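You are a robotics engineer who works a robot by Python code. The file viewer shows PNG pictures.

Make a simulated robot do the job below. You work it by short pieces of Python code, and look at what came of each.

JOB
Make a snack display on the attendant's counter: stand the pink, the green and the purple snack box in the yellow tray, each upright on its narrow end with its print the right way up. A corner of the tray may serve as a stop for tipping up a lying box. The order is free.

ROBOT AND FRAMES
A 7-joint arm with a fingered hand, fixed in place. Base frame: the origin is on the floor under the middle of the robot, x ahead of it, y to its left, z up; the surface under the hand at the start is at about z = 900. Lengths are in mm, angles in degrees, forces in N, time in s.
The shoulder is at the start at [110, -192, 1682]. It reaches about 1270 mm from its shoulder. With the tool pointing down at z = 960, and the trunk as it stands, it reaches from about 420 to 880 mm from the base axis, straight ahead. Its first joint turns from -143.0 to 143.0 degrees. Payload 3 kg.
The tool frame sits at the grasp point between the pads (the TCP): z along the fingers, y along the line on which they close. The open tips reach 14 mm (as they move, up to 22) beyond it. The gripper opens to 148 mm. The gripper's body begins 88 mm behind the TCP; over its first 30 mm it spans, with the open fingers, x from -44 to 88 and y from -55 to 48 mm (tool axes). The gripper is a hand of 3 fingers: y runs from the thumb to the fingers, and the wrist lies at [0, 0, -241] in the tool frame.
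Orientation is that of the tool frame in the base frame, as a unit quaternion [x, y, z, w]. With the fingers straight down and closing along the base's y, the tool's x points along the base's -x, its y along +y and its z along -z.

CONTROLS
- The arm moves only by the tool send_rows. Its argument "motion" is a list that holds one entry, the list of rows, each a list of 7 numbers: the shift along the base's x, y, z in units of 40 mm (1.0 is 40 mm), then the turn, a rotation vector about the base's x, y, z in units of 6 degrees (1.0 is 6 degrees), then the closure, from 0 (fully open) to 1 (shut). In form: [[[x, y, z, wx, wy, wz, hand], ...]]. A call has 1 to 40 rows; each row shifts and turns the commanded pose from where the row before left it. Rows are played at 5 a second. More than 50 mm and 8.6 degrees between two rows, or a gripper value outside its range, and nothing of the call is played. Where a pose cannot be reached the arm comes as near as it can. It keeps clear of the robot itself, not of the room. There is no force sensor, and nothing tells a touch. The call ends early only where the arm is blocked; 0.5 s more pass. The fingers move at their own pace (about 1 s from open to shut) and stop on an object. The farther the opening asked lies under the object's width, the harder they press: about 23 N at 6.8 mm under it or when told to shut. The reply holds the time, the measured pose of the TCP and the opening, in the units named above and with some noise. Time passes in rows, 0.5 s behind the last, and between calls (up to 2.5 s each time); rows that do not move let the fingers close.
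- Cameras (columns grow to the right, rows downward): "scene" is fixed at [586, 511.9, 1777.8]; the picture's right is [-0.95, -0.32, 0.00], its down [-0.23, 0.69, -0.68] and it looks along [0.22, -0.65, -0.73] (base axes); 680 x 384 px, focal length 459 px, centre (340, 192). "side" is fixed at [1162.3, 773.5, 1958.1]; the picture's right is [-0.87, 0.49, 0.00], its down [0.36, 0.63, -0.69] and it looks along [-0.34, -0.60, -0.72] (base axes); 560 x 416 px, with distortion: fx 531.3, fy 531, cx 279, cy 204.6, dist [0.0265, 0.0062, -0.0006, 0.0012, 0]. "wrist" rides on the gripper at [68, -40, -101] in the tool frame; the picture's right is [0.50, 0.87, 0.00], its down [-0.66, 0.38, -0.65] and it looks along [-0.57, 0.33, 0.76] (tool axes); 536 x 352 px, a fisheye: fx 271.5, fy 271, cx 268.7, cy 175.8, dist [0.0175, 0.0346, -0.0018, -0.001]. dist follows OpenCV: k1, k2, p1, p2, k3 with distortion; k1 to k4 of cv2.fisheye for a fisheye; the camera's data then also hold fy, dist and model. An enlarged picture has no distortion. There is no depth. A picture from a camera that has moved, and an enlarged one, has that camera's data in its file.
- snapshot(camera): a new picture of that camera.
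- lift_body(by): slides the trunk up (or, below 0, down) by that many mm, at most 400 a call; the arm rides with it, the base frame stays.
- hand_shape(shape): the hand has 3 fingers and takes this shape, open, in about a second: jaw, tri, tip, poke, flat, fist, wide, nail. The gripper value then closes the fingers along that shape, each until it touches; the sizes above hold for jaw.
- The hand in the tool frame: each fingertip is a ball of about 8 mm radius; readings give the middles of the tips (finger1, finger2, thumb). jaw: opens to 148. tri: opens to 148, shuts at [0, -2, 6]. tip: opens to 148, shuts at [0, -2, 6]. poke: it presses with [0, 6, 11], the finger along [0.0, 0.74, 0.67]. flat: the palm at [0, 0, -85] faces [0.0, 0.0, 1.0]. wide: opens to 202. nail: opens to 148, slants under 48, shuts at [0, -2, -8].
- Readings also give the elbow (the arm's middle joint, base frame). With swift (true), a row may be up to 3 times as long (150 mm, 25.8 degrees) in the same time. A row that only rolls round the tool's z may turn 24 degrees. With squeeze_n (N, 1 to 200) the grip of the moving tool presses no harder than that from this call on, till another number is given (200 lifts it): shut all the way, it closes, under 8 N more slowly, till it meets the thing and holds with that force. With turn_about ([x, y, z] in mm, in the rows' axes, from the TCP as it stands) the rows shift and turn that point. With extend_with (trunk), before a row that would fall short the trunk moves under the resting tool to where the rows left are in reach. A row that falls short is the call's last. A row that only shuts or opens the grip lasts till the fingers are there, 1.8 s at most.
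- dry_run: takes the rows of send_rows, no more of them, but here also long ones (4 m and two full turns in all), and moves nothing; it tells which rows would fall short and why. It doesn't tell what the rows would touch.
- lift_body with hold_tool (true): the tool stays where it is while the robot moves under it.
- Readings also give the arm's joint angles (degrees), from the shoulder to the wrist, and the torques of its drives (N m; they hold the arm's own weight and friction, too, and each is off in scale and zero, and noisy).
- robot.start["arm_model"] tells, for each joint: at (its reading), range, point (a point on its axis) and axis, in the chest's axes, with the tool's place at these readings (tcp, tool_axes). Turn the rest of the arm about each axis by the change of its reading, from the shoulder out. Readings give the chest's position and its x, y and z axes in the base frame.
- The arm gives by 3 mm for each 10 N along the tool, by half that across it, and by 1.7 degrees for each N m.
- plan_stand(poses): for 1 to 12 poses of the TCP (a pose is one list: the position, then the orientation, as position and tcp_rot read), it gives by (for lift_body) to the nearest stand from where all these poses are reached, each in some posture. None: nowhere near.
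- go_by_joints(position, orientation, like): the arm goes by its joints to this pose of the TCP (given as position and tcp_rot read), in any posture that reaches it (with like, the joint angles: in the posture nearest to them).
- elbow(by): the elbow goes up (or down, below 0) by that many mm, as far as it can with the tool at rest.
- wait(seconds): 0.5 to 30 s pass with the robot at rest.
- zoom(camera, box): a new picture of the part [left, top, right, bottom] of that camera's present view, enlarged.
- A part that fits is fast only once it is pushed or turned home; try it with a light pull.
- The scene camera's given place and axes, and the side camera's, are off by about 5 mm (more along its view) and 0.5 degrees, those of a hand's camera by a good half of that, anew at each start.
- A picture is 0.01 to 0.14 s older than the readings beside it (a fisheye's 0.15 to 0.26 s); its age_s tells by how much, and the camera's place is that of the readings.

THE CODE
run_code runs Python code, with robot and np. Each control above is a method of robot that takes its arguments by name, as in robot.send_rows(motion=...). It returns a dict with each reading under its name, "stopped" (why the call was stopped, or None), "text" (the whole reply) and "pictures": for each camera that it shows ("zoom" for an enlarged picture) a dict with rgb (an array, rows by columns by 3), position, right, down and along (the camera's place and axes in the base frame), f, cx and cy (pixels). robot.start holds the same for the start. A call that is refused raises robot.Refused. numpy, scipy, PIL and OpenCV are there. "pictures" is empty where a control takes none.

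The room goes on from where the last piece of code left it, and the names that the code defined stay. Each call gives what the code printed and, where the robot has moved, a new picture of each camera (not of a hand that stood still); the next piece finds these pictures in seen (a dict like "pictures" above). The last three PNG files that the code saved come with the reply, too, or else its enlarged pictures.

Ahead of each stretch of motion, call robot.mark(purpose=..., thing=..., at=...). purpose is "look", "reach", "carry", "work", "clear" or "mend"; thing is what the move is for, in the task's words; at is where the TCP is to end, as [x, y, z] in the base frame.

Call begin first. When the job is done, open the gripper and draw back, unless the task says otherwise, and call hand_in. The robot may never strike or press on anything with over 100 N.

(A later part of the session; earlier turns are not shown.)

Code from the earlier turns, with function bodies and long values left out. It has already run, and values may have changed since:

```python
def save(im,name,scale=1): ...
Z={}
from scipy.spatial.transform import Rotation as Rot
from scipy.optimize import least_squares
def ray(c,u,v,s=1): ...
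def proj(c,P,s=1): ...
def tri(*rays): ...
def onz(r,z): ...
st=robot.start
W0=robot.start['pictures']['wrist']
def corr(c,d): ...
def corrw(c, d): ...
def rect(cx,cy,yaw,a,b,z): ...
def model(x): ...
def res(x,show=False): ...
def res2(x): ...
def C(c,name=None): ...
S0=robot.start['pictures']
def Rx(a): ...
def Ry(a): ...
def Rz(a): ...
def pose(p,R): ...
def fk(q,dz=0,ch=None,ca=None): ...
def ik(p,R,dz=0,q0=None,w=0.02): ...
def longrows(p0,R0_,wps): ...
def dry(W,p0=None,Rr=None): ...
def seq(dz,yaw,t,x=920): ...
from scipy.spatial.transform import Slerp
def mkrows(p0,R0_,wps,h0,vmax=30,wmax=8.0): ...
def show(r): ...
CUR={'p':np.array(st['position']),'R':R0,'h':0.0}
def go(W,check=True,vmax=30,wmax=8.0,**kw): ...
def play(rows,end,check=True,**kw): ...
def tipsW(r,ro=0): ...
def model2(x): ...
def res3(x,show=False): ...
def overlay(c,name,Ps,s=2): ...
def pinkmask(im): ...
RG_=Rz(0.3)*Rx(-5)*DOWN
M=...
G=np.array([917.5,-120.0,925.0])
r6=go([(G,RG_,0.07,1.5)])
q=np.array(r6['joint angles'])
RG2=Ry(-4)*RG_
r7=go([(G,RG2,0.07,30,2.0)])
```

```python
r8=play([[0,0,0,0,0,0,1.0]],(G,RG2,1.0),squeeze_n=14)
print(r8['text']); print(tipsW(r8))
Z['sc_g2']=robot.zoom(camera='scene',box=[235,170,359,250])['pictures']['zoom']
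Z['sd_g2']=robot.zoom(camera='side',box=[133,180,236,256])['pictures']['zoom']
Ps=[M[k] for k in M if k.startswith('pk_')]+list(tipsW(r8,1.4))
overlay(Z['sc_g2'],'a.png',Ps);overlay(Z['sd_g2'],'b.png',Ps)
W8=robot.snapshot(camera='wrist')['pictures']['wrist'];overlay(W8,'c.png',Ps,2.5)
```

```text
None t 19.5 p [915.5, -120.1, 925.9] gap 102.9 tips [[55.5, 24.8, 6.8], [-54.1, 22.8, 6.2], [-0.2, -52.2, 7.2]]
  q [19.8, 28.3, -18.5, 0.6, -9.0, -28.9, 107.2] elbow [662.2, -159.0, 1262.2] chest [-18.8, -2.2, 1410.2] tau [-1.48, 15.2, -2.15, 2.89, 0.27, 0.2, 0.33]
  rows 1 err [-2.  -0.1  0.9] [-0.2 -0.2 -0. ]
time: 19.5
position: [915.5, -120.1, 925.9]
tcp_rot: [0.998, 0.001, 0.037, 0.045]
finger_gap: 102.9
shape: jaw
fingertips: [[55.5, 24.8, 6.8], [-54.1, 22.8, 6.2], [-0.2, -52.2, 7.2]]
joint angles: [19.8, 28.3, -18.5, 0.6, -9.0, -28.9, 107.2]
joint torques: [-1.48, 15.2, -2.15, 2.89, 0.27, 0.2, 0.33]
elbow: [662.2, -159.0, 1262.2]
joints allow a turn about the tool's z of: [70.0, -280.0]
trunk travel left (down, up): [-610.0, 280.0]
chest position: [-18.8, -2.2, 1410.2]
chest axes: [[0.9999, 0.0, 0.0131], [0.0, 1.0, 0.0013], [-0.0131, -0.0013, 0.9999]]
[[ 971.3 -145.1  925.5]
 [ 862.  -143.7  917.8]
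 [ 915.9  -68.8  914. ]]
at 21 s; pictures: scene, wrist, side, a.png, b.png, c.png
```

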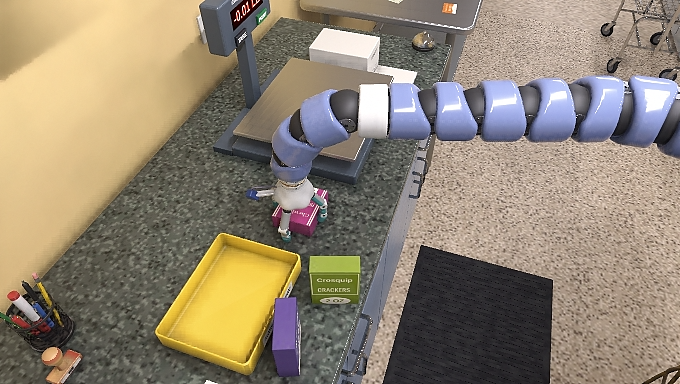

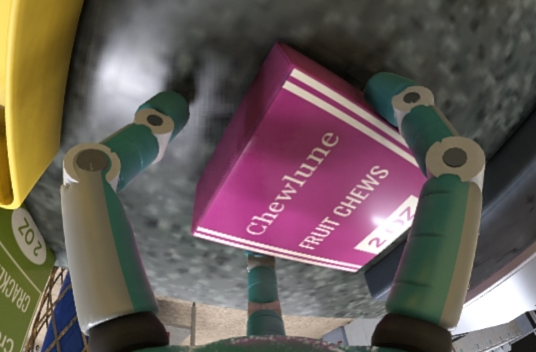

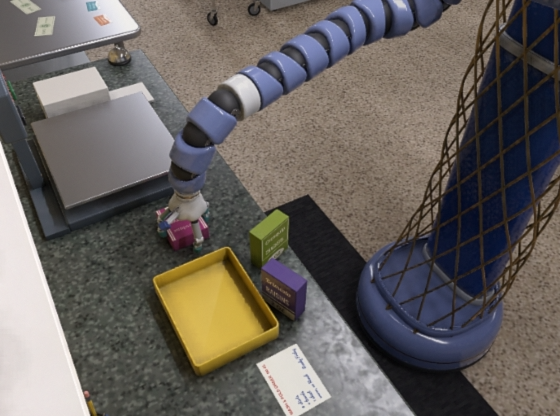

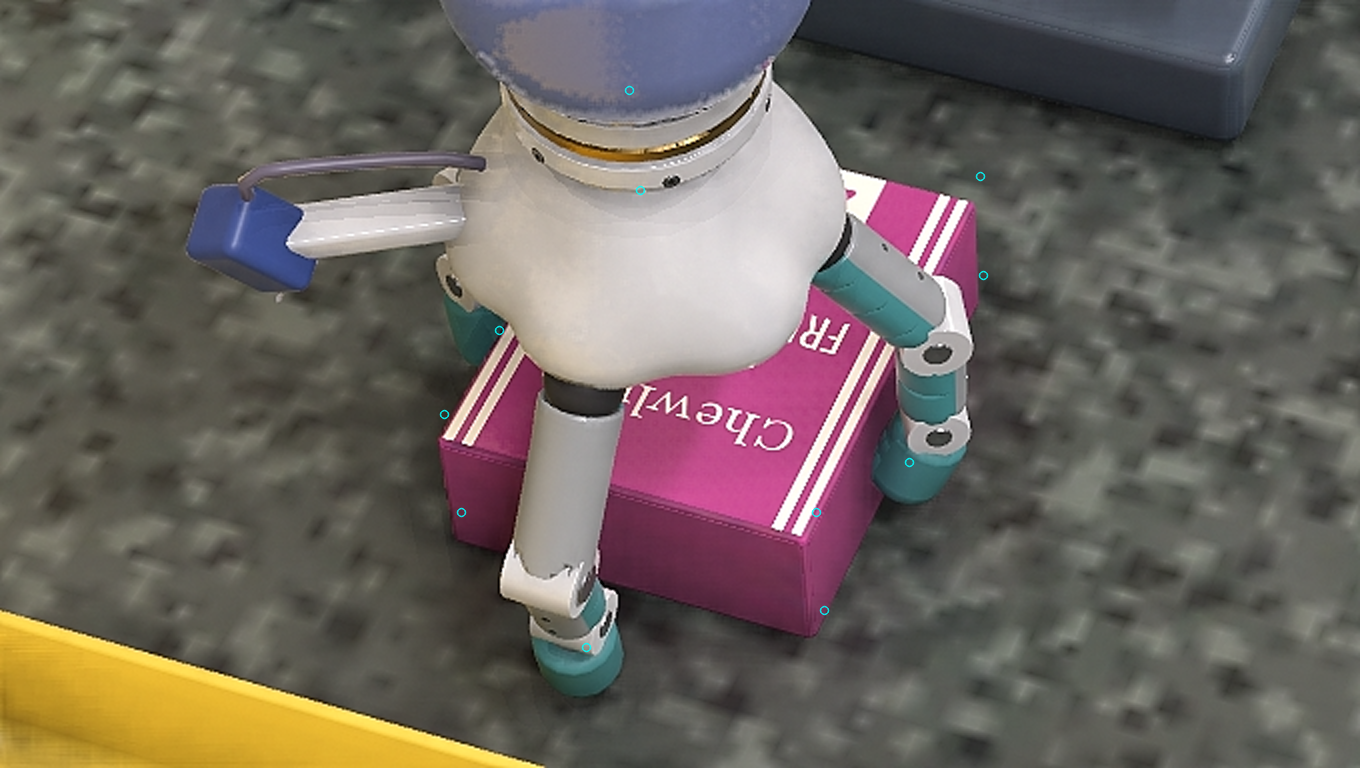

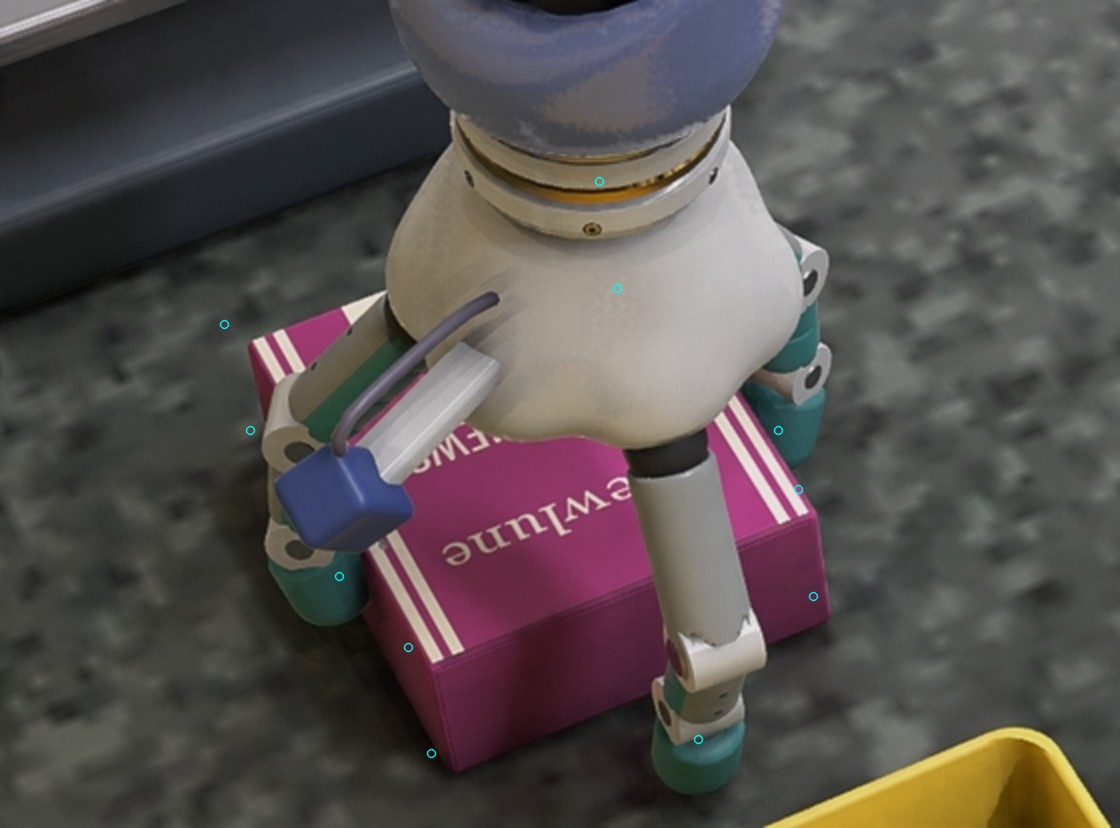

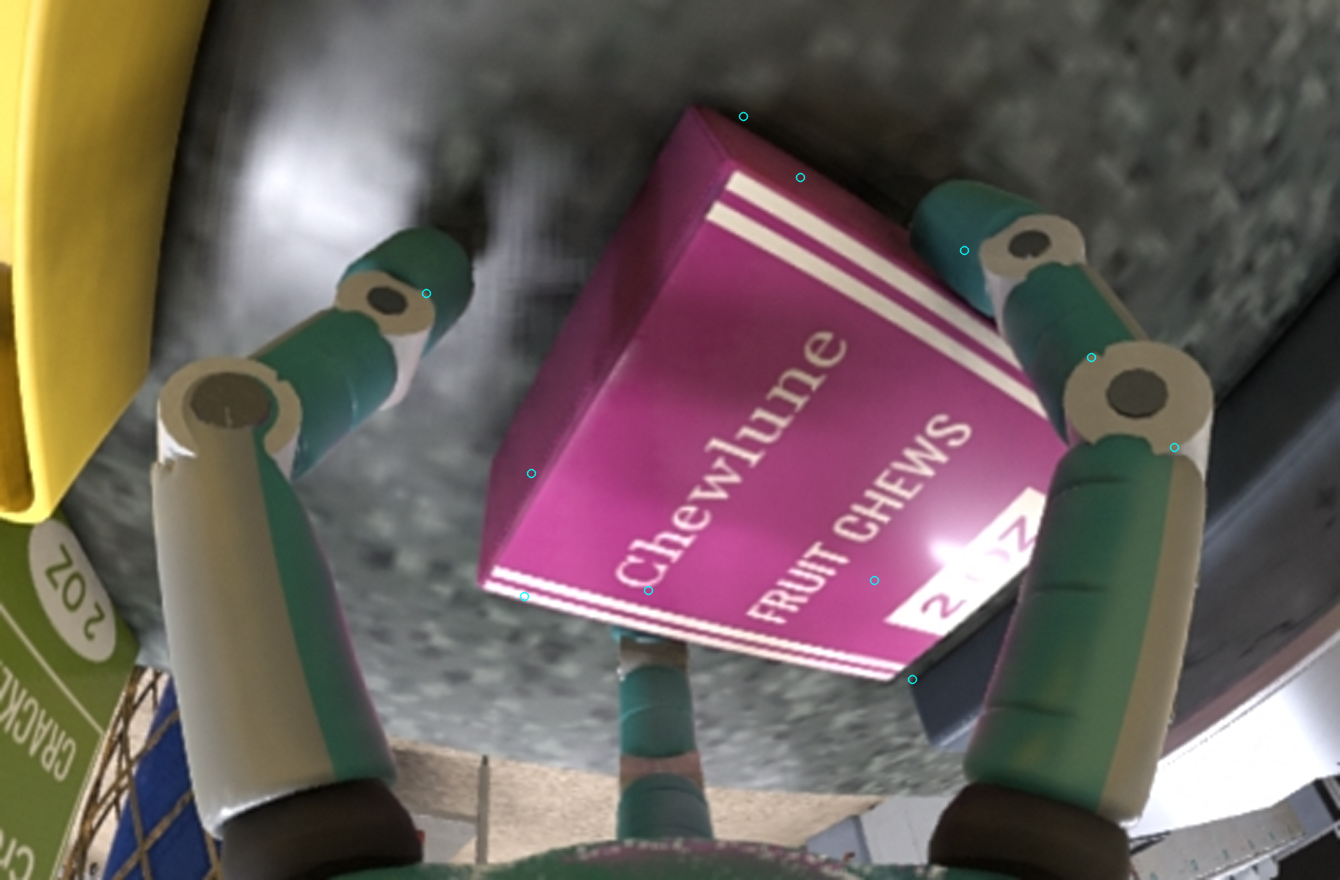

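```python
BW,BT,BH=98.6,38.7,118.6   # box frame: x width, y up (print), z face normal
ZT=899.3
def corners(c,R):
    out={}
    for n,sz in(('t',1),('b',-1)):
        for i,(sx,sy) in enumerate(((1,-1),(-1,-1),(-1,1),(1,1))):
            out[f'{n}{i+1}']=np.array(c)+R.apply([sx*BW/2,sy*BH/2,sz*BT/2])
    return out
def fitbox(ob,c0,R0b):
    def f(x):
        K=corners(x[:3],Rot.from_rotvec(np.radians(x[3:]))*R0b)
        return np.concatenate([(proj(C(cam),K[k],s)[0]-[u,v]) for cam,s,k,u,v in ob])
    s=least_squares(f,np.r_[c0,0,0,0],loss='soft_l1',f_scale=3)
    print('res',s.fun.round(0))
    return s.x[:3],Rot.from_rotvec(np.radians(s.x[3:]))*R0b,s.x[3:]
a,b=Z['sc_g2'],Z['sd_g2']
ob=[(a,2,'t2',975,203),(a,2,'t3',807,538),(a,2,'t4',438,440),(a,2,'b3',815,637),(a,2,'b4',455,540),
    (b,2,'t1',247,341),(b,2,'t3',817,513),(b,2,'t4',433,668),(b,2,'b3',830,619),(b,2,'b4',456,773),
    (W8,2.5,'t3',478,587),(W8,2.5,'t2',890,683),(W8,2.5,'t4',735,161),(W8,2.5,'b4',695,102)]
cb,Rb,rv=fitbox(ob,[916,-158,918.6],Rot.identity());print(cb,rv)
Rt=Rot.from_quat(r8['tcp_rot']);pt=np.array(r8['position'])
relp=Rt.inv().apply(cb-pt);relR=Rt.inv()*Rb;print('box in tool',relp)
def outward(p,m):
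    d=np.array([p[0]-110,p[1]+192,0.]);return np.array(p,float)+m*d/np.linalg.norm(d)
def toolfor(c,Rbox):
    Rt_=Rbox*relR.inv(); return np.array(c)-Rt_.apply(relp),Rt_
ZF=ZT+3
for yaw in(-5,-10,-15,-20):
    pp,Rp=toolfor([922,40,ZF+BH/2],Rz(yaw)*Rx(90))
    out=[]
    for dz in(0,50,100,130,160,200):
        ok=None
        for m in(60,50,40,30,20,10,0):
            mid=Slerp([0,1],Rot.concatenate([RG2,Rp]))(0.5)
            d=dry([(G+[-10,0,50],RG2),([900,-60,1050+dz/2],mid),(pp+[-10,0,dz+30],Rp),(outward(pp,m)+[0,0,dz],Rp)],G,RG2)
            if d.startswith('every'): ok=m;break
        out.append((dz,ok))
    print(yaw,pp,out,robot.plan_stand(poses=[pose(pp,Rp)])['by'])
```

```text
res [ 1. -3.  4.  5. -2.  1.  2.  3. -3. -1. -2. -0.  6. -2. -1.  0.  6. -1. -3.  1.  1.  4. -3. -1.  1. -2.  2. -1.]
[ 917.7 -156.9  918.9] [-0.3 -0.4  0.3]
box in tool [ 1.5 36.  10.4]
-5 [919.4  33.  998.4] [(0, 10), (50, 30), (100, 50), (130, 60), (160, 60), (200, 60)] -200.0
-10 [918.8  33.3 998.4] [(0, 40), (50, 60), (100, 60), (130, 60), (160, 60), (200, 60)] -200.0
-15 [918.2  33.6 998.4] [(0, 60), (50, 60), (100, 60), (130, 60), (160, 60), (200, 60)] -100.0
-20 [917.7  33.9 998.4] [(0, 60), (50, 60), (100, 60), (130, 60), (160, 60), (200, 60)] -100.0
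at 24 s; pictures: scene, wrist, side
```

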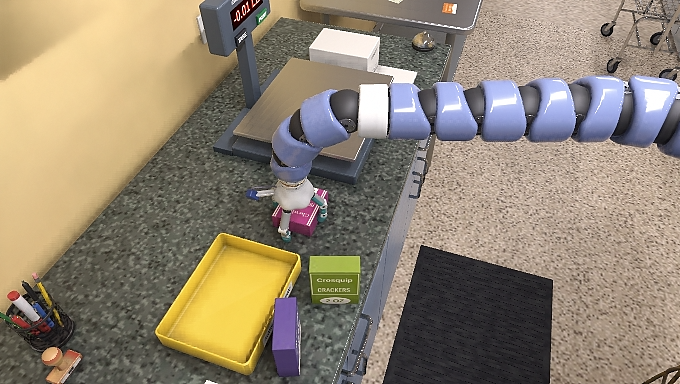

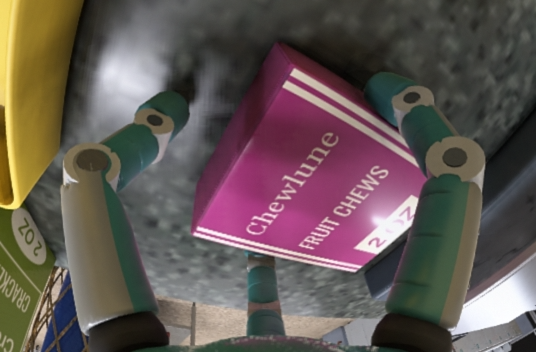

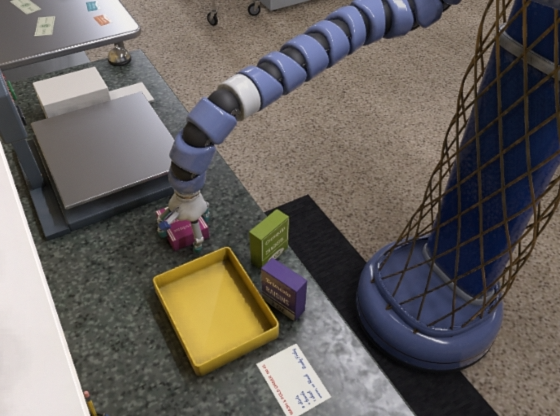

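```python
from scipy.interpolate import PchipInterpolator
def curve(keys,n):
    """keys: list of (s,p,R,h) from the present pose on; smooth samples at n rows"""
    keys=[(0,CUR['p'],CUR['R'],CUR['h'])]+keys
    s=np.array([k[0] for k in keys],float);s/=s[-1]
    Pp=PchipInterpolator(s,np.array([k[1] for k in keys],float));H=PchipInterpolator(s,[k[3] for k in keys])
    SL=Slerp(s,Rot.concatenate([k[2] for k in keys]))
    t=np.linspace(0,1,n+1)[1:]
    return [(Pp(a),SL(a),float(np.clip(H(a),0,1))) for a in t]
def torows(S):
    rows=[];p,R=CUR['p'],CUR['R']
    for pp,RR,h in S:
        rows.append([float(a) for a in list((pp-p)/40)+list(np.degrees((RR*R.inv()).as_rotvec())/6)+[h]]);p,R=pp,RR
    A=np.array(rows);print('max step',np.linalg.norm(A[:,:3],axis=1).max()*40,'max turn',np.linalg.norm(A[:,3:6],axis=1).max()*6)
    return rows
def margin(S,m):
    return dry([(outward(p,m*min(1,(i+1)/3)),R) for i,(p,R,h) in enumerate(S)],CUR['p'],CUR['R'])[:170]
YAW=-12
pp,Rp=toolfor([923,39,ZF+BH/2],Rz(YAW)*Rx(90))
SLp=Slerp([0,1],Rot.concatenate([RG2,Rp]))
hover=pp+[0,0,64]
S=curve([(2,G+[-3,0,22],RG2,1),(6,[906,-108,1005],SLp(.27),1),(11,[906,-50,1060],SLp(.68),1),(15,[915,15,1066],SLp(.98),1),(17,hover,Rp,1)],17)
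for p,R,h in S:
    K=np.array(list(corners(p+R.apply(relp),R*relR).values()));i=K[:,2].argmin()
    print(p,'lowest',K[i],'wrist',p+R.apply([0,0,-241]))
rows=torows(S);print(margin(S,0));print(margin(S,35))
```

```text
[ 916.1 -120.   935.4] lowest [868.7 -97.8 908.6] wrist [ 899.3  -99.  1174.9]
[ 914.5 -120.   947. ] lowest [867.1 -97.8 920.2] wrist [ 897.6  -99.  1186.5]
[ 912.2 -119.   960.6] lowest [ 864.8 -211.5  923.6] wrist [ 892.9 -123.2 1200.8]
[ 909.4 -116.3  975.9] lowest [ 861.4 -203.8  928.8] wrist [ 887.3 -145.6 1214.1]
[ 907.  -112.5  991.2] lowest [ 858.6 -194.   934.6] wrist [ 882.  -166.5 1224.7]
[ 906. -108. 1005.] lowest [ 857.4 -182.5  939.7] wrist [ 877.8 -186.  1231.3]
[ 906.  -101.2 1018.4] lowest [ 857.4 -165.9  943.5] wrist [ 873.7 -207.1 1232.4]
[ 906.   -90.8 1032.2] lowest [ 857.6 -144.7  949. ] wrist [ 869.4 -222.8 1230.5]
[ 906.   -78.  1044.8] lowest [ 858.  -120.1  954.9] wrist [ 865.  -233.8 1224.1]
[ 906.   -64.  1054.6] lowest [858.7 -93.6 959.5] wrist [ 860.6 -240.8 1212. ]
[ 906.  -50. 1060.] lowest [859.7 -66.5 961.2] wrist [ 856.2 -244.9 1192.8]
[ 907.   -34.2 1062.4] lowest [861.7 -38.4 961.9] wrist [ 853.2 -242.6 1170.8]
[ 909.4  -16.2 1064.3] lowest [865.3  -7.9 963.5] wrist [ 851.8 -235.1 1146.9]
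[ 912.3    1.2 1065.5] lowest [869.6  21.8 965.9] wrist [ 851.1 -225.1 1121.3]
[ 915.   15. 1066.] lowest [873.8  47.6 969. ] wrist [ 850.5 -215.5 1094.1]
[ 917.3   24.9 1064.9] lowest [876.3  59.1 968.4] wrist [ 852.3 -205.9 1089.3]
[ 919.6   32.4 1062.4] lowest [975.2  47.7 966.3] wrist [ 854.2 -198.7 1083. ]
max step 18.325746052066215 max turn 7.440808955660593
every row is in reach
every row is in reach
at 26 s; pictures: scene, wrist, side
```

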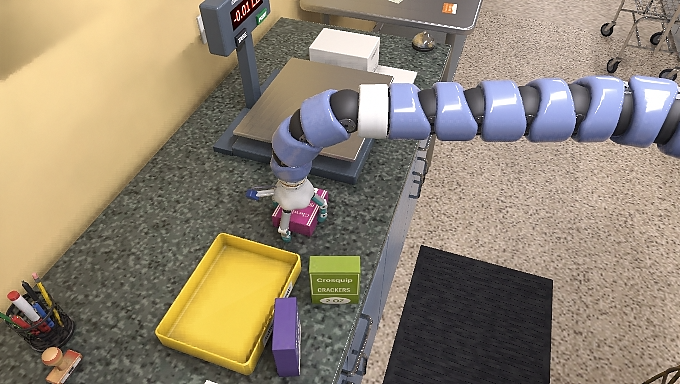

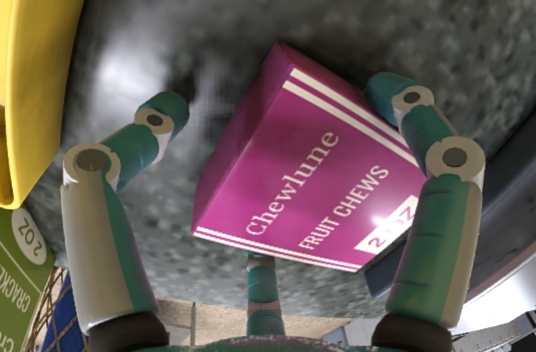

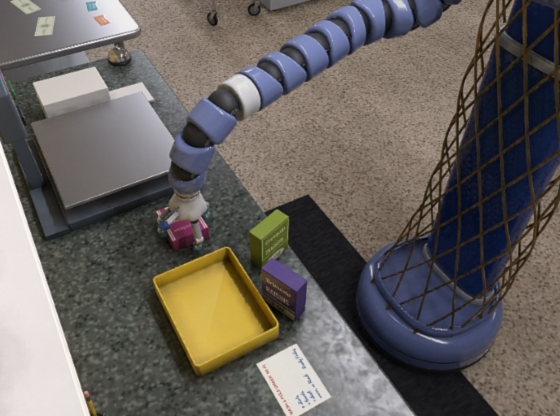

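```python
robot.mark(purpose='carry',thing='pink snack box',at=list(map(float,pp)))
r9=play(rows,S[-1]); print(r9['text'])
def zoomat(cam,Pw,half):
    c=C(S0[cam]);u,v=proj(c,np.array(Pw,float))[0]
    w,h=(680,384) if cam=='scene' else (560,416)
    hw=half*w/h
    l=int(np.clip(u-hw,0,w-2*hw));t=int(np.clip(v-half,0,h-2*half))
    return robot.zoom(camera=cam,box=[l,t,int(l+2*hw),int(t+2*half)])['pictures']['zoom']
Rt=Rot.from_quat(r9['tcp_rot']);pt=np.array(r9['position'])
cb=pt+Rt.apply(relp);Rb=Rt*relR
Ps=list(corners(cb,Rb).values())
a=zoomat('scene',cb,50);b=zoomat('side',cb,50);W9=robot.snapshot(camera='wrist')['pictures']['wrist']
overlay(a,'a.png',Ps);overlay(b,'b.png',Ps);overlay(W9,'c.png',Ps,2.5)
```

```text
None t 31.4 p [921.7, 33.9, 1060.5] gap 102.4 tips [[55.5, 24.8, 6.8], [-54.1, 22.8, 6.2], [-0.2, -52.2, 7.2]]
  q [36.6, 19.8, -18.8, 4.7, 68.1, -24.8, 86.0] elbow [595.2, -282.0, 1103.7] chest [-19.5, -2.8, 1411.2] tau [-0.99, 16.16, -6.05, 6.13, 2.64, -0.05, 0.26]
  rows 17 err [ 2.1  1.5 -1.9] [ 0.   0.2 -0.4]
time: 31.4
position: [921.7, 33.9, 1060.5]
tcp_rot: [0.729, -0.105, 0.094, -0.669]
finger_gap: 102.4
shape: jaw
fingertips: [[55.5, 24.8, 6.8], [-54.1, 22.8, 6.2], [-0.2, -52.2, 7.2]]
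joint angles: [36.6, 19.8, -18.8, 4.7, 68.1, -24.8, 86.0]
joint torques: [-0.99, 16.16, -6.05, 6.13, 2.64, -0.05, 0.26]
elbow: [595.2, -282.0, 1103.7]
joints allow a turn about the tool's z of: [130.0, -270.0]
trunk travel left (down, up): [-610.0, 280.0]
chest position: [-19.5, -2.8, 1411.2]
chest axes: [[0.9999, 0.0, 0.0132], [0.0, 1.0, 0.0015], [-0.0132, -0.0015, 0.9999]]
at 32 s; pictures: scene, wrist, side, a.png, b.png, c.png
```

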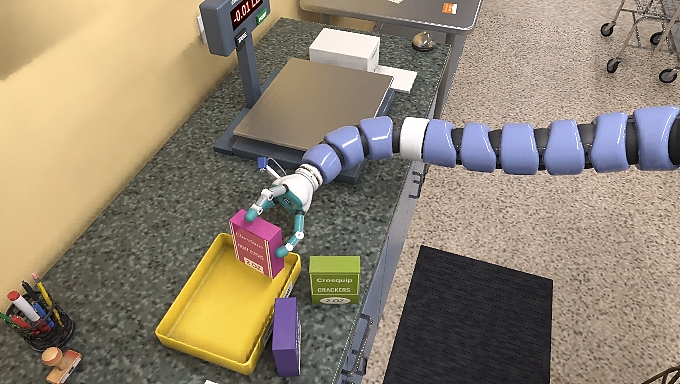

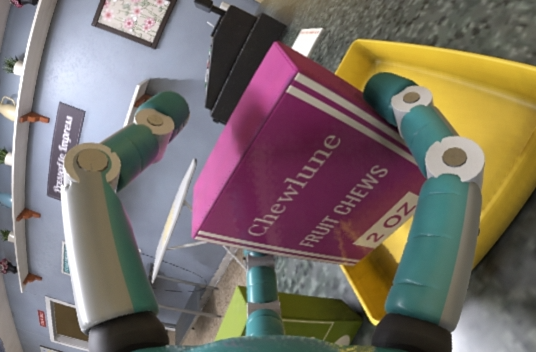

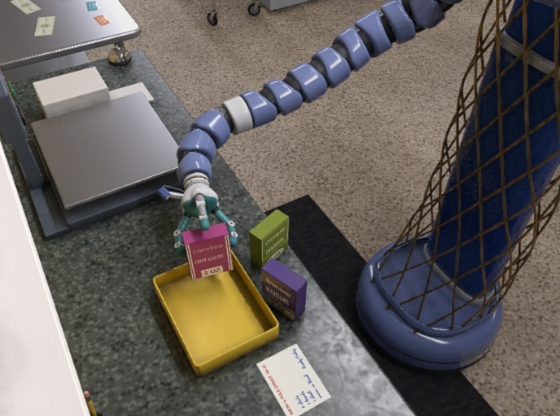

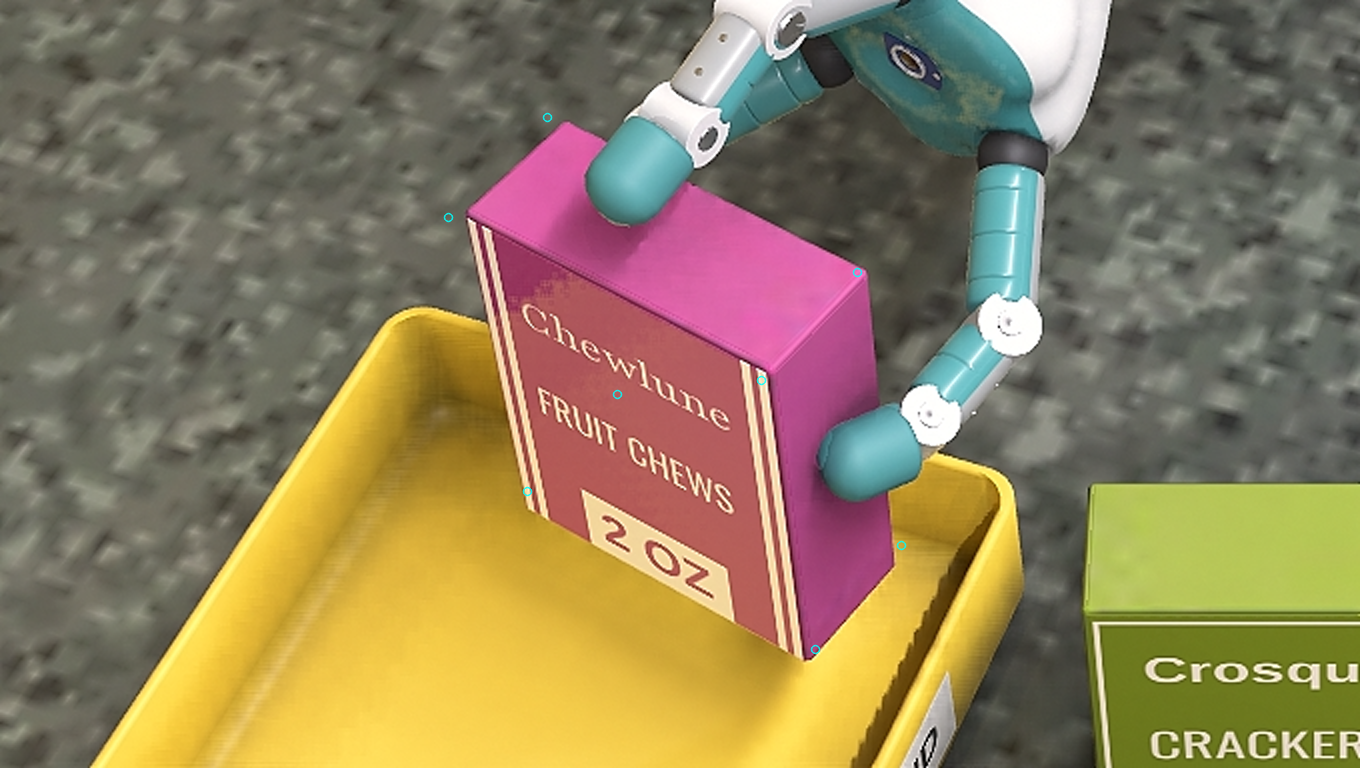

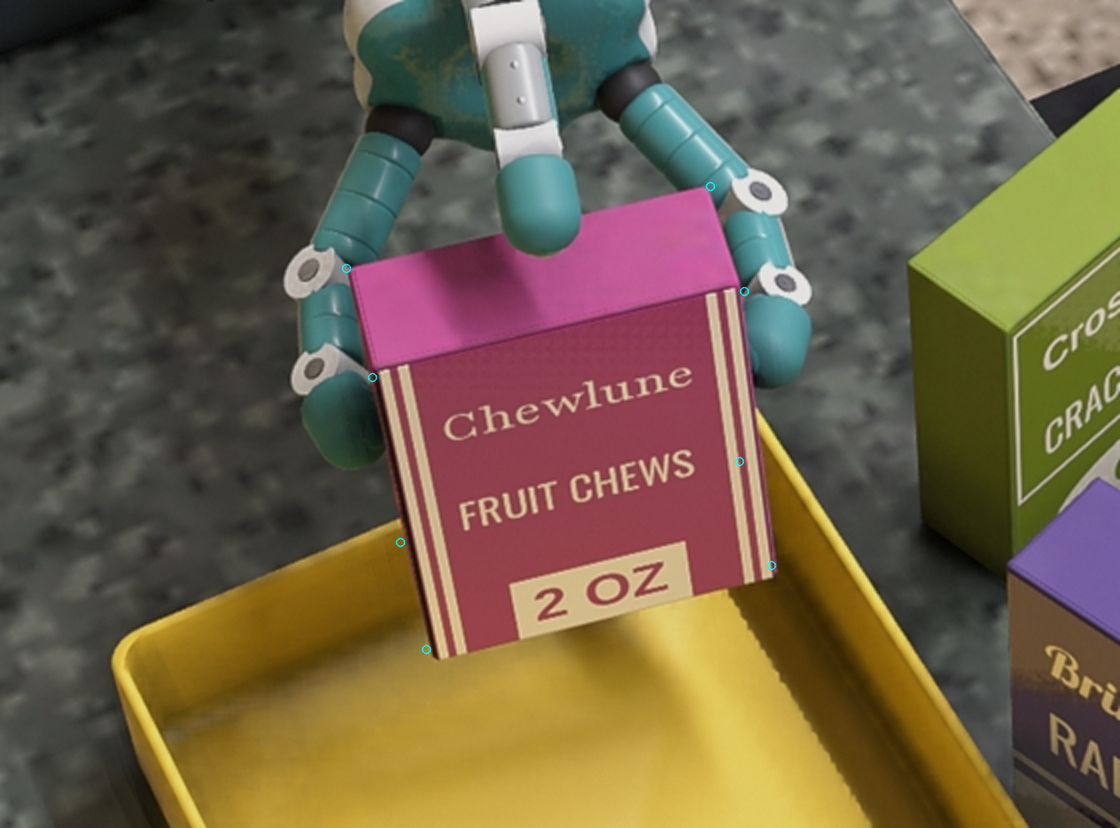

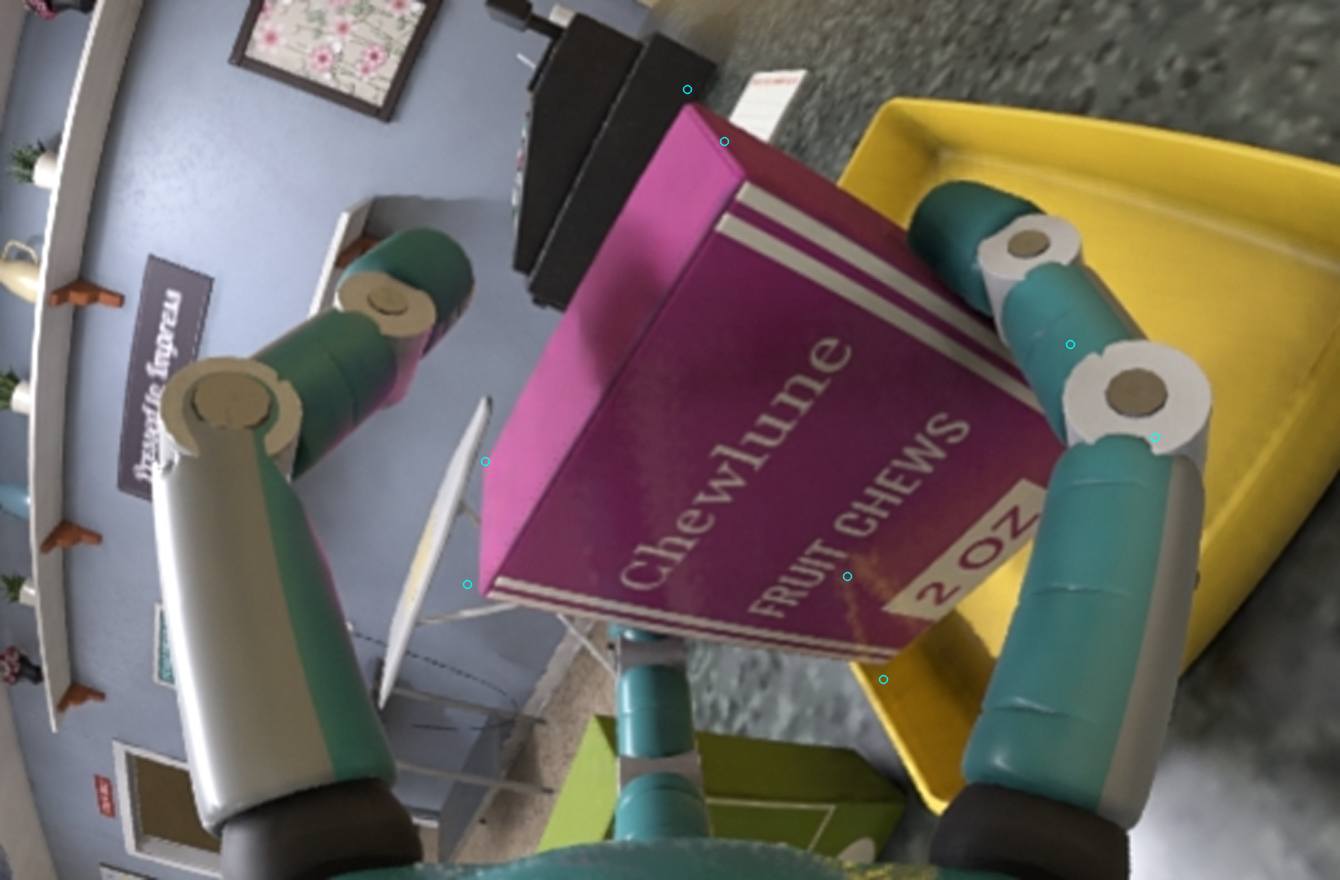

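```python
# box frame: 't' = face toward the hand, 'b' = far face; 1,2 bottom (+x,-x), 3,4 top (-x,+x)
ob=[(a,2,'t4',567,120),(a,2,'b4',466,215),(a,2,'t3',867,271),(a,2,'b3',772,374),(a,2,'b2',808,661),(a,2,'t2',895,569),(a,2,'b1',528,510),
    (b,2,'t4',349,267),(b,2,'t3',708,186),(b,2,'b4',376,372),(b,2,'b3',739,288),(b,2,'b1',437,661),(b,2,'b2',776,577),
    (W9,2.5,'t3',480,597),(W9,2.5,'t2',886,663),(W9,2.5,'t4',745,174),(W9,2.5,'b4',689,102),(W9,2.5,'b3',484,470)]
cb2,Rb2,rv=fitbox(ob,cb,Rb);print(cb2-cb,rv)
print('up axis',Rb2.apply([0,1,0]).round(3).tolist(),'width axis',Rb2.apply([1,0,0]).round(3).tolist())
for k,v in corners(cb2,Rb2).items():print(k,v)
relp=Rt.inv().apply(cb2-pt);relR=Rt.inv()*Rb2
pp,Rp=toolfor([923,39,ZF+BH/2],Rz(YAW)*Rx(90));print(pp,Rp.apply([0,0,1]).round(3).tolist(),pp+Rp.apply([0,0,-241]))
# tray floor: inner floor corner seen in both fixed cameras
print(tri(ray(C(Z['sc_tray']),621,101,2),ray(C(Z['sd_tray']),212,293,2)))
```

```text
res [-5.  0. -5. -3.  2.  5. -0.  2.  0.  6.  1. -1. -5. -4.  2.  0.  6.  0. -2. -3.  7. -3. -2.  0.  5.  1. -1.  5. -6.  6.  2. -4.  3. -2.  1.  2.]
[-1.3  1.1 -2.1] [ 3.7 -0.5 -0.5]
up axis [-0.006, -0.064, 0.998] width axis [0.975, -0.223, -0.008]
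t1 [967.9  15.6 960.8]
t2 [871.8  37.6 961.7]
t3 [ 871.   30. 1080.]
t4 [ 967.1    8.  1079.2]
b1 [976.5  53.3 963.3]
b2 [880.4  75.3 964.1]
b3 [ 879.7   67.7 1082.5]
b4 [ 975.8   45.6 1081.7]
[ 921.3   33.7 1000.9] [0.262, 0.954, -0.149] [ 858.2 -196.1 1036.8]
(array([1043.2,   -2.5,  908.1]), np.float64(1.5234670279997766))
at 32 s; pictures: none, as the robot has not moved
```

```python
off=pt-CUR['p']; Roff=Rt*CUR['R'].inv()
pp,Rp=toolfor([923,39,902.0+BH/2],Rz(YAW)*Rx(90))
pc=pp-off*0.7; Rc=Roff.inv()*Rp
S=curve([(3,pc+[0,0,22],Rc,1),(5,pc+[0,0,6],Rc,1),(7,pc,Rc,1)],7)
rows=torows(S);m=margin(S,35);print(m)
if m.startswith('every'):
    robot.mark(purpose='carry',thing='pink snack box',at=list(map(float,pp)))
    r10=play(rows,S[-1]); print(r10['text'])
    Rt=Rot.from_quat(r10['tcp_rot']);pt=np.array(r10['position'])
    cb=pt+Rt.apply(relp);Rb=Rt*relR;print(cb)
    Ps=list(corners(cb,Rb).values())
    a=zoomat('scene',cb,45);b=zoomat('side',cb,45);W10=robot.snapshot(camera='wrist')['pictures']['wrist']
    overlay(a,'a.png',Ps);overlay(b,'b.png',Ps);overlay(W10,'c.png',Ps,2.5)
```

```text
max step 14.811582790578363 max turn 1.2728196598274988
every row is in reach
None t 35.6 p [921.0, 34.9, 997.2] gap 101.2 tips [[56.5, 23.5, 6.9], [-52.8, 21.0, 6.5], [-0.2, -52.2, 7.2]]
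  q [30.0, 20.6, -14.4, 3.0, 70.6, -24.9, 79.3] elbow [606.0, -281.8, 1093.7] chest [-19.5, -1.2, 1409.8] tau [-1.74, 12.66, -3.8, -1.36, 1.2, -0.28, 0.28]
  rows 7 err [ 1.2  2.2 -4.7] [-0.2  0.1 -0.3]
time: 35.6
position: [921.0, 34.9, 997.2]
tcp_rot: [0.753, -0.097, 0.09, -0.645]
finger_gap: 101.2
shape: jaw
fingertips: [[56.5, 23.5, 6.9], [-52.8, 21.0, 6.5], [-0.2, -52.2, 7.2]]
joint angles: [30.0, 20.6, -14.4, 3.0, 70.6, -24.9, 79.3]
joint torques: [-1.74, 12.66, -3.8, -1.36, 1.2, -0.28, 0.28]
elbow: [606.0, -281.8, 1093.7]
joints allow a turn about the tool's z of: [130.0, -260.0]
trunk travel left (down, up): [-610.0, 280.0]
chest position: [-19.5, -1.2, 1409.8]
chest axes: [[0.9999, -0.0001, 0.0135], [0.0001, 1.0, 0.0016], [-0.0135, -0.0016, 0.9999]]
[922.8  40.  957.9]
at 36 s; pictures: scene, wrist, side, a.png, b.png, c.png
```

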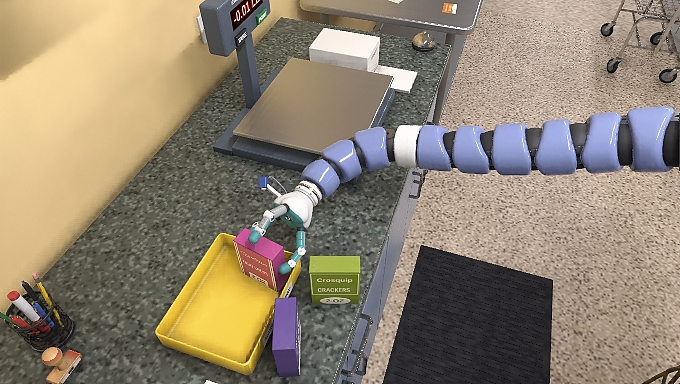

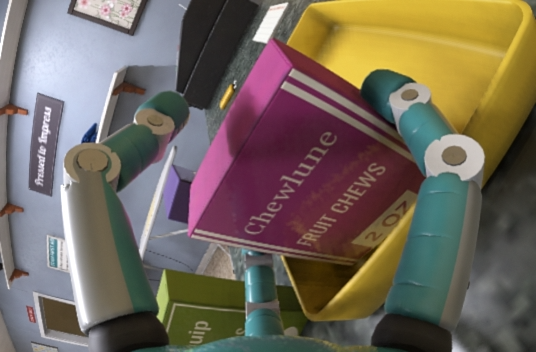

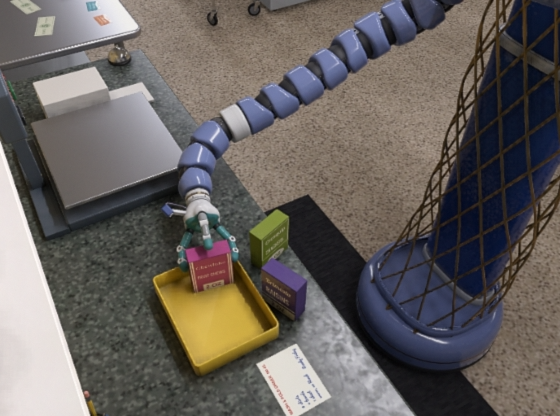

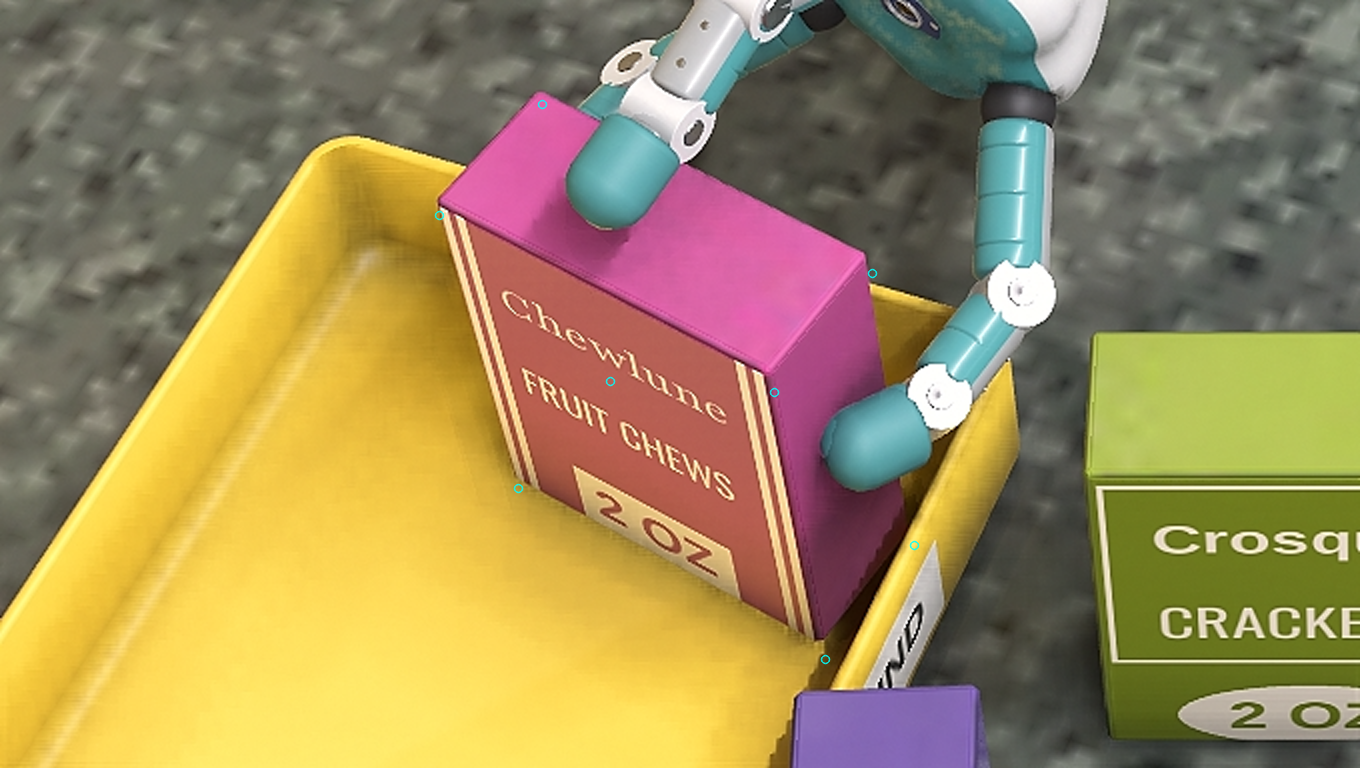

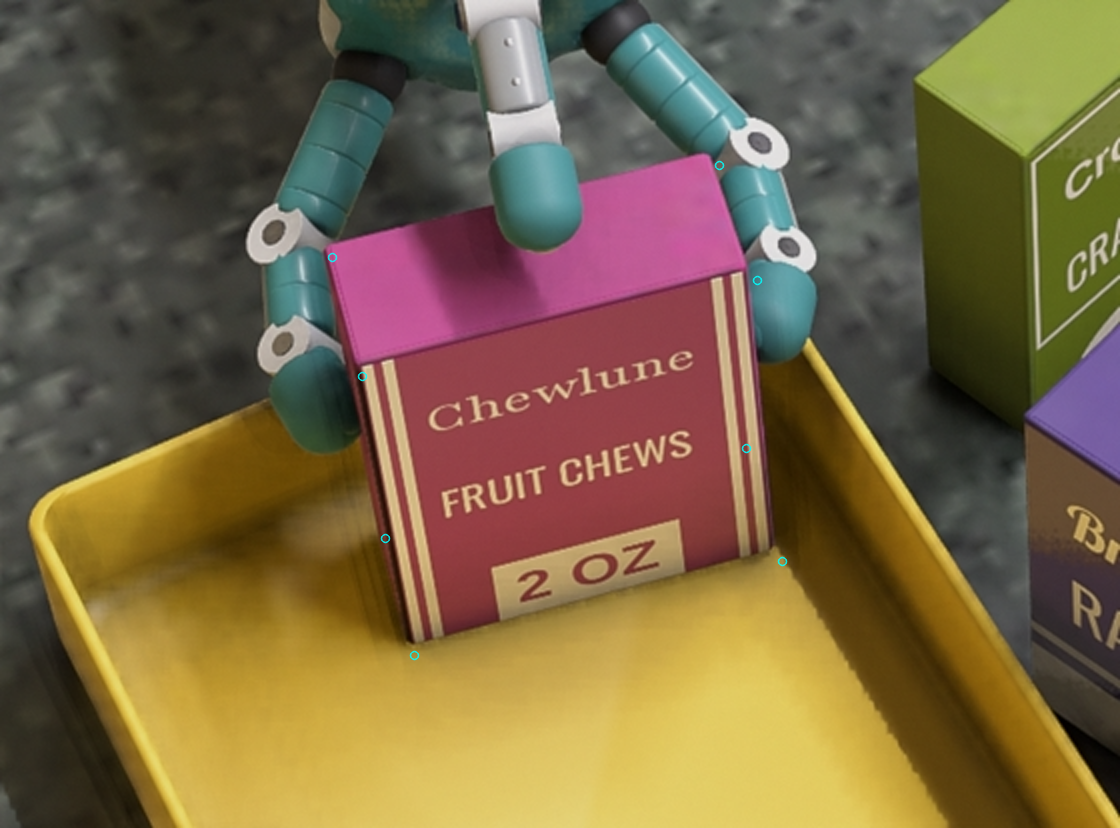

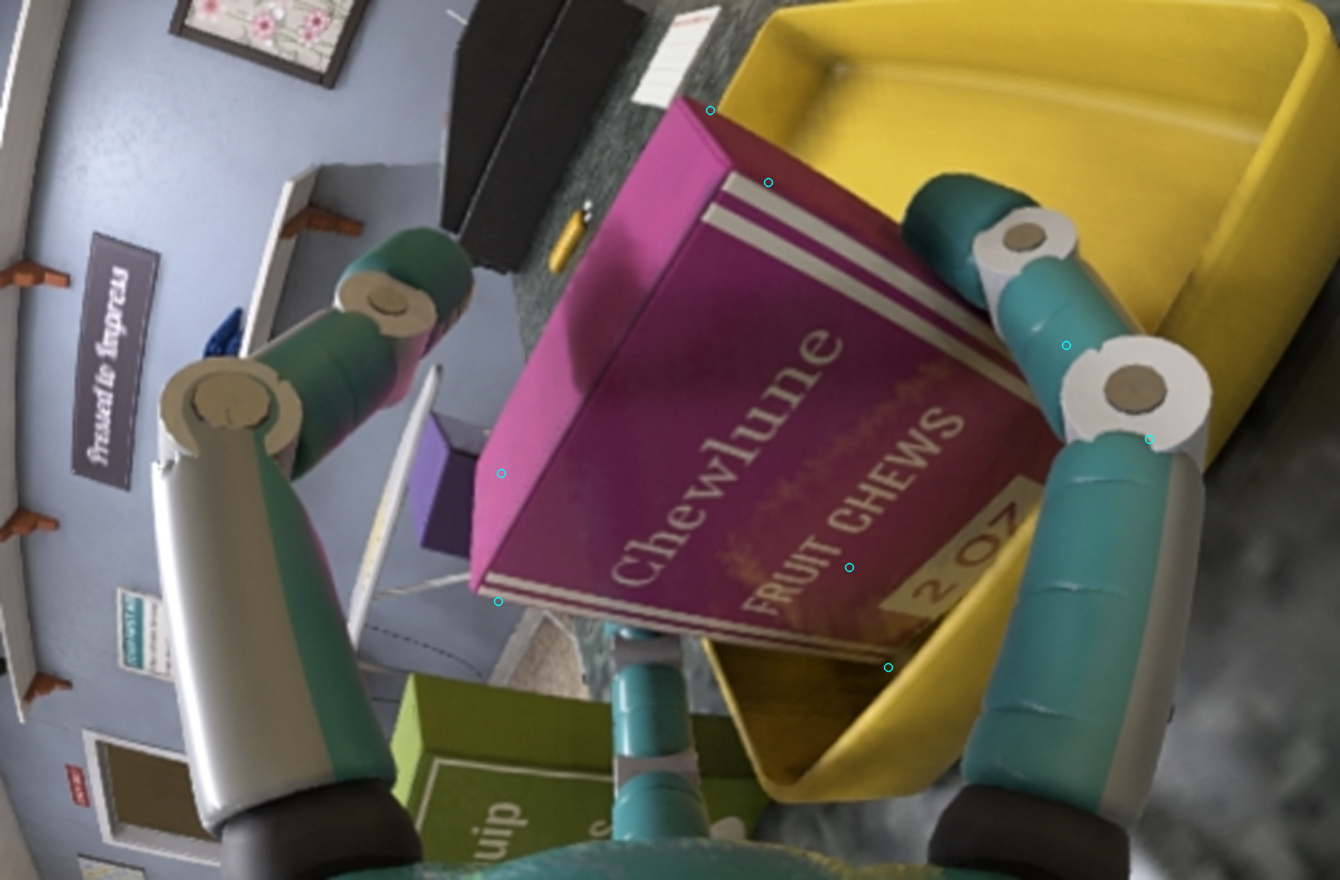

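```python
ob=[(a,2,'t4',540,91),(a,2,'b4',438,203),(a,2,'t3',864,254),(a,2,'b3',769,375),(a,2,'b2',820,641),(a,2,'b1',519,478),
    (b,2,'t4',326,246),(b,2,'t3',711,153),(b,2,'b4',356,366),(b,2,'b3',746,271),(b,2,'b1',410,645),(b,2,'b2',773,547)]
cP,RP,rv=fitbox(ob,cb,Rb);print(cP,'bottom',cP[2]-BH/2,'up',RP.apply([0,1,0]).round(3).tolist(),'w',RP.apply([1,0,0]).round(3).tolist())
def toolray(cam,r,u,v):
    o,d=ray(C(cam),u,v,2.5);Rr=Rot.from_quat(r['tcp_rot']).inv();return Rr.apply(o-r['position']),Rr.apply(d)
for cam,r,pins in((W0,st,[(220,402),(252,248)]),(W10,r10,[(232,400),(386,300)])):
    for u,v in pins:
        o,d=toolray(cam,r,u,v);print(r['fingertips'][2],o+d*(10-o[0])/d[0])
```

```text
res [-2. -1. -3. -2.  4.  3.  1.  1.  6.  3. -1. -3. -4.  1. -0.  0. -3.  1.  3. -2. -1. -1.  4.  1.]
[923.6  38.1 961.1] bottom 901.8126829662208 up [0.007, 0.007, 1.0] w [0.979, -0.205, -0.006]
[0.3, -81.9, 6.4] [ 10.  -65.9 -47.5]
[0.3, -81.9, 6.4] [ 10.  -77.7 -17.7]
[-0.2, -52.2, 7.2] [ 10.  -66.8 -46.9]
[-0.2, -52.2, 7.2] [ 10.  -57.5 -16.9]
at 36 s; pictures: none, as the robot has not moved
```

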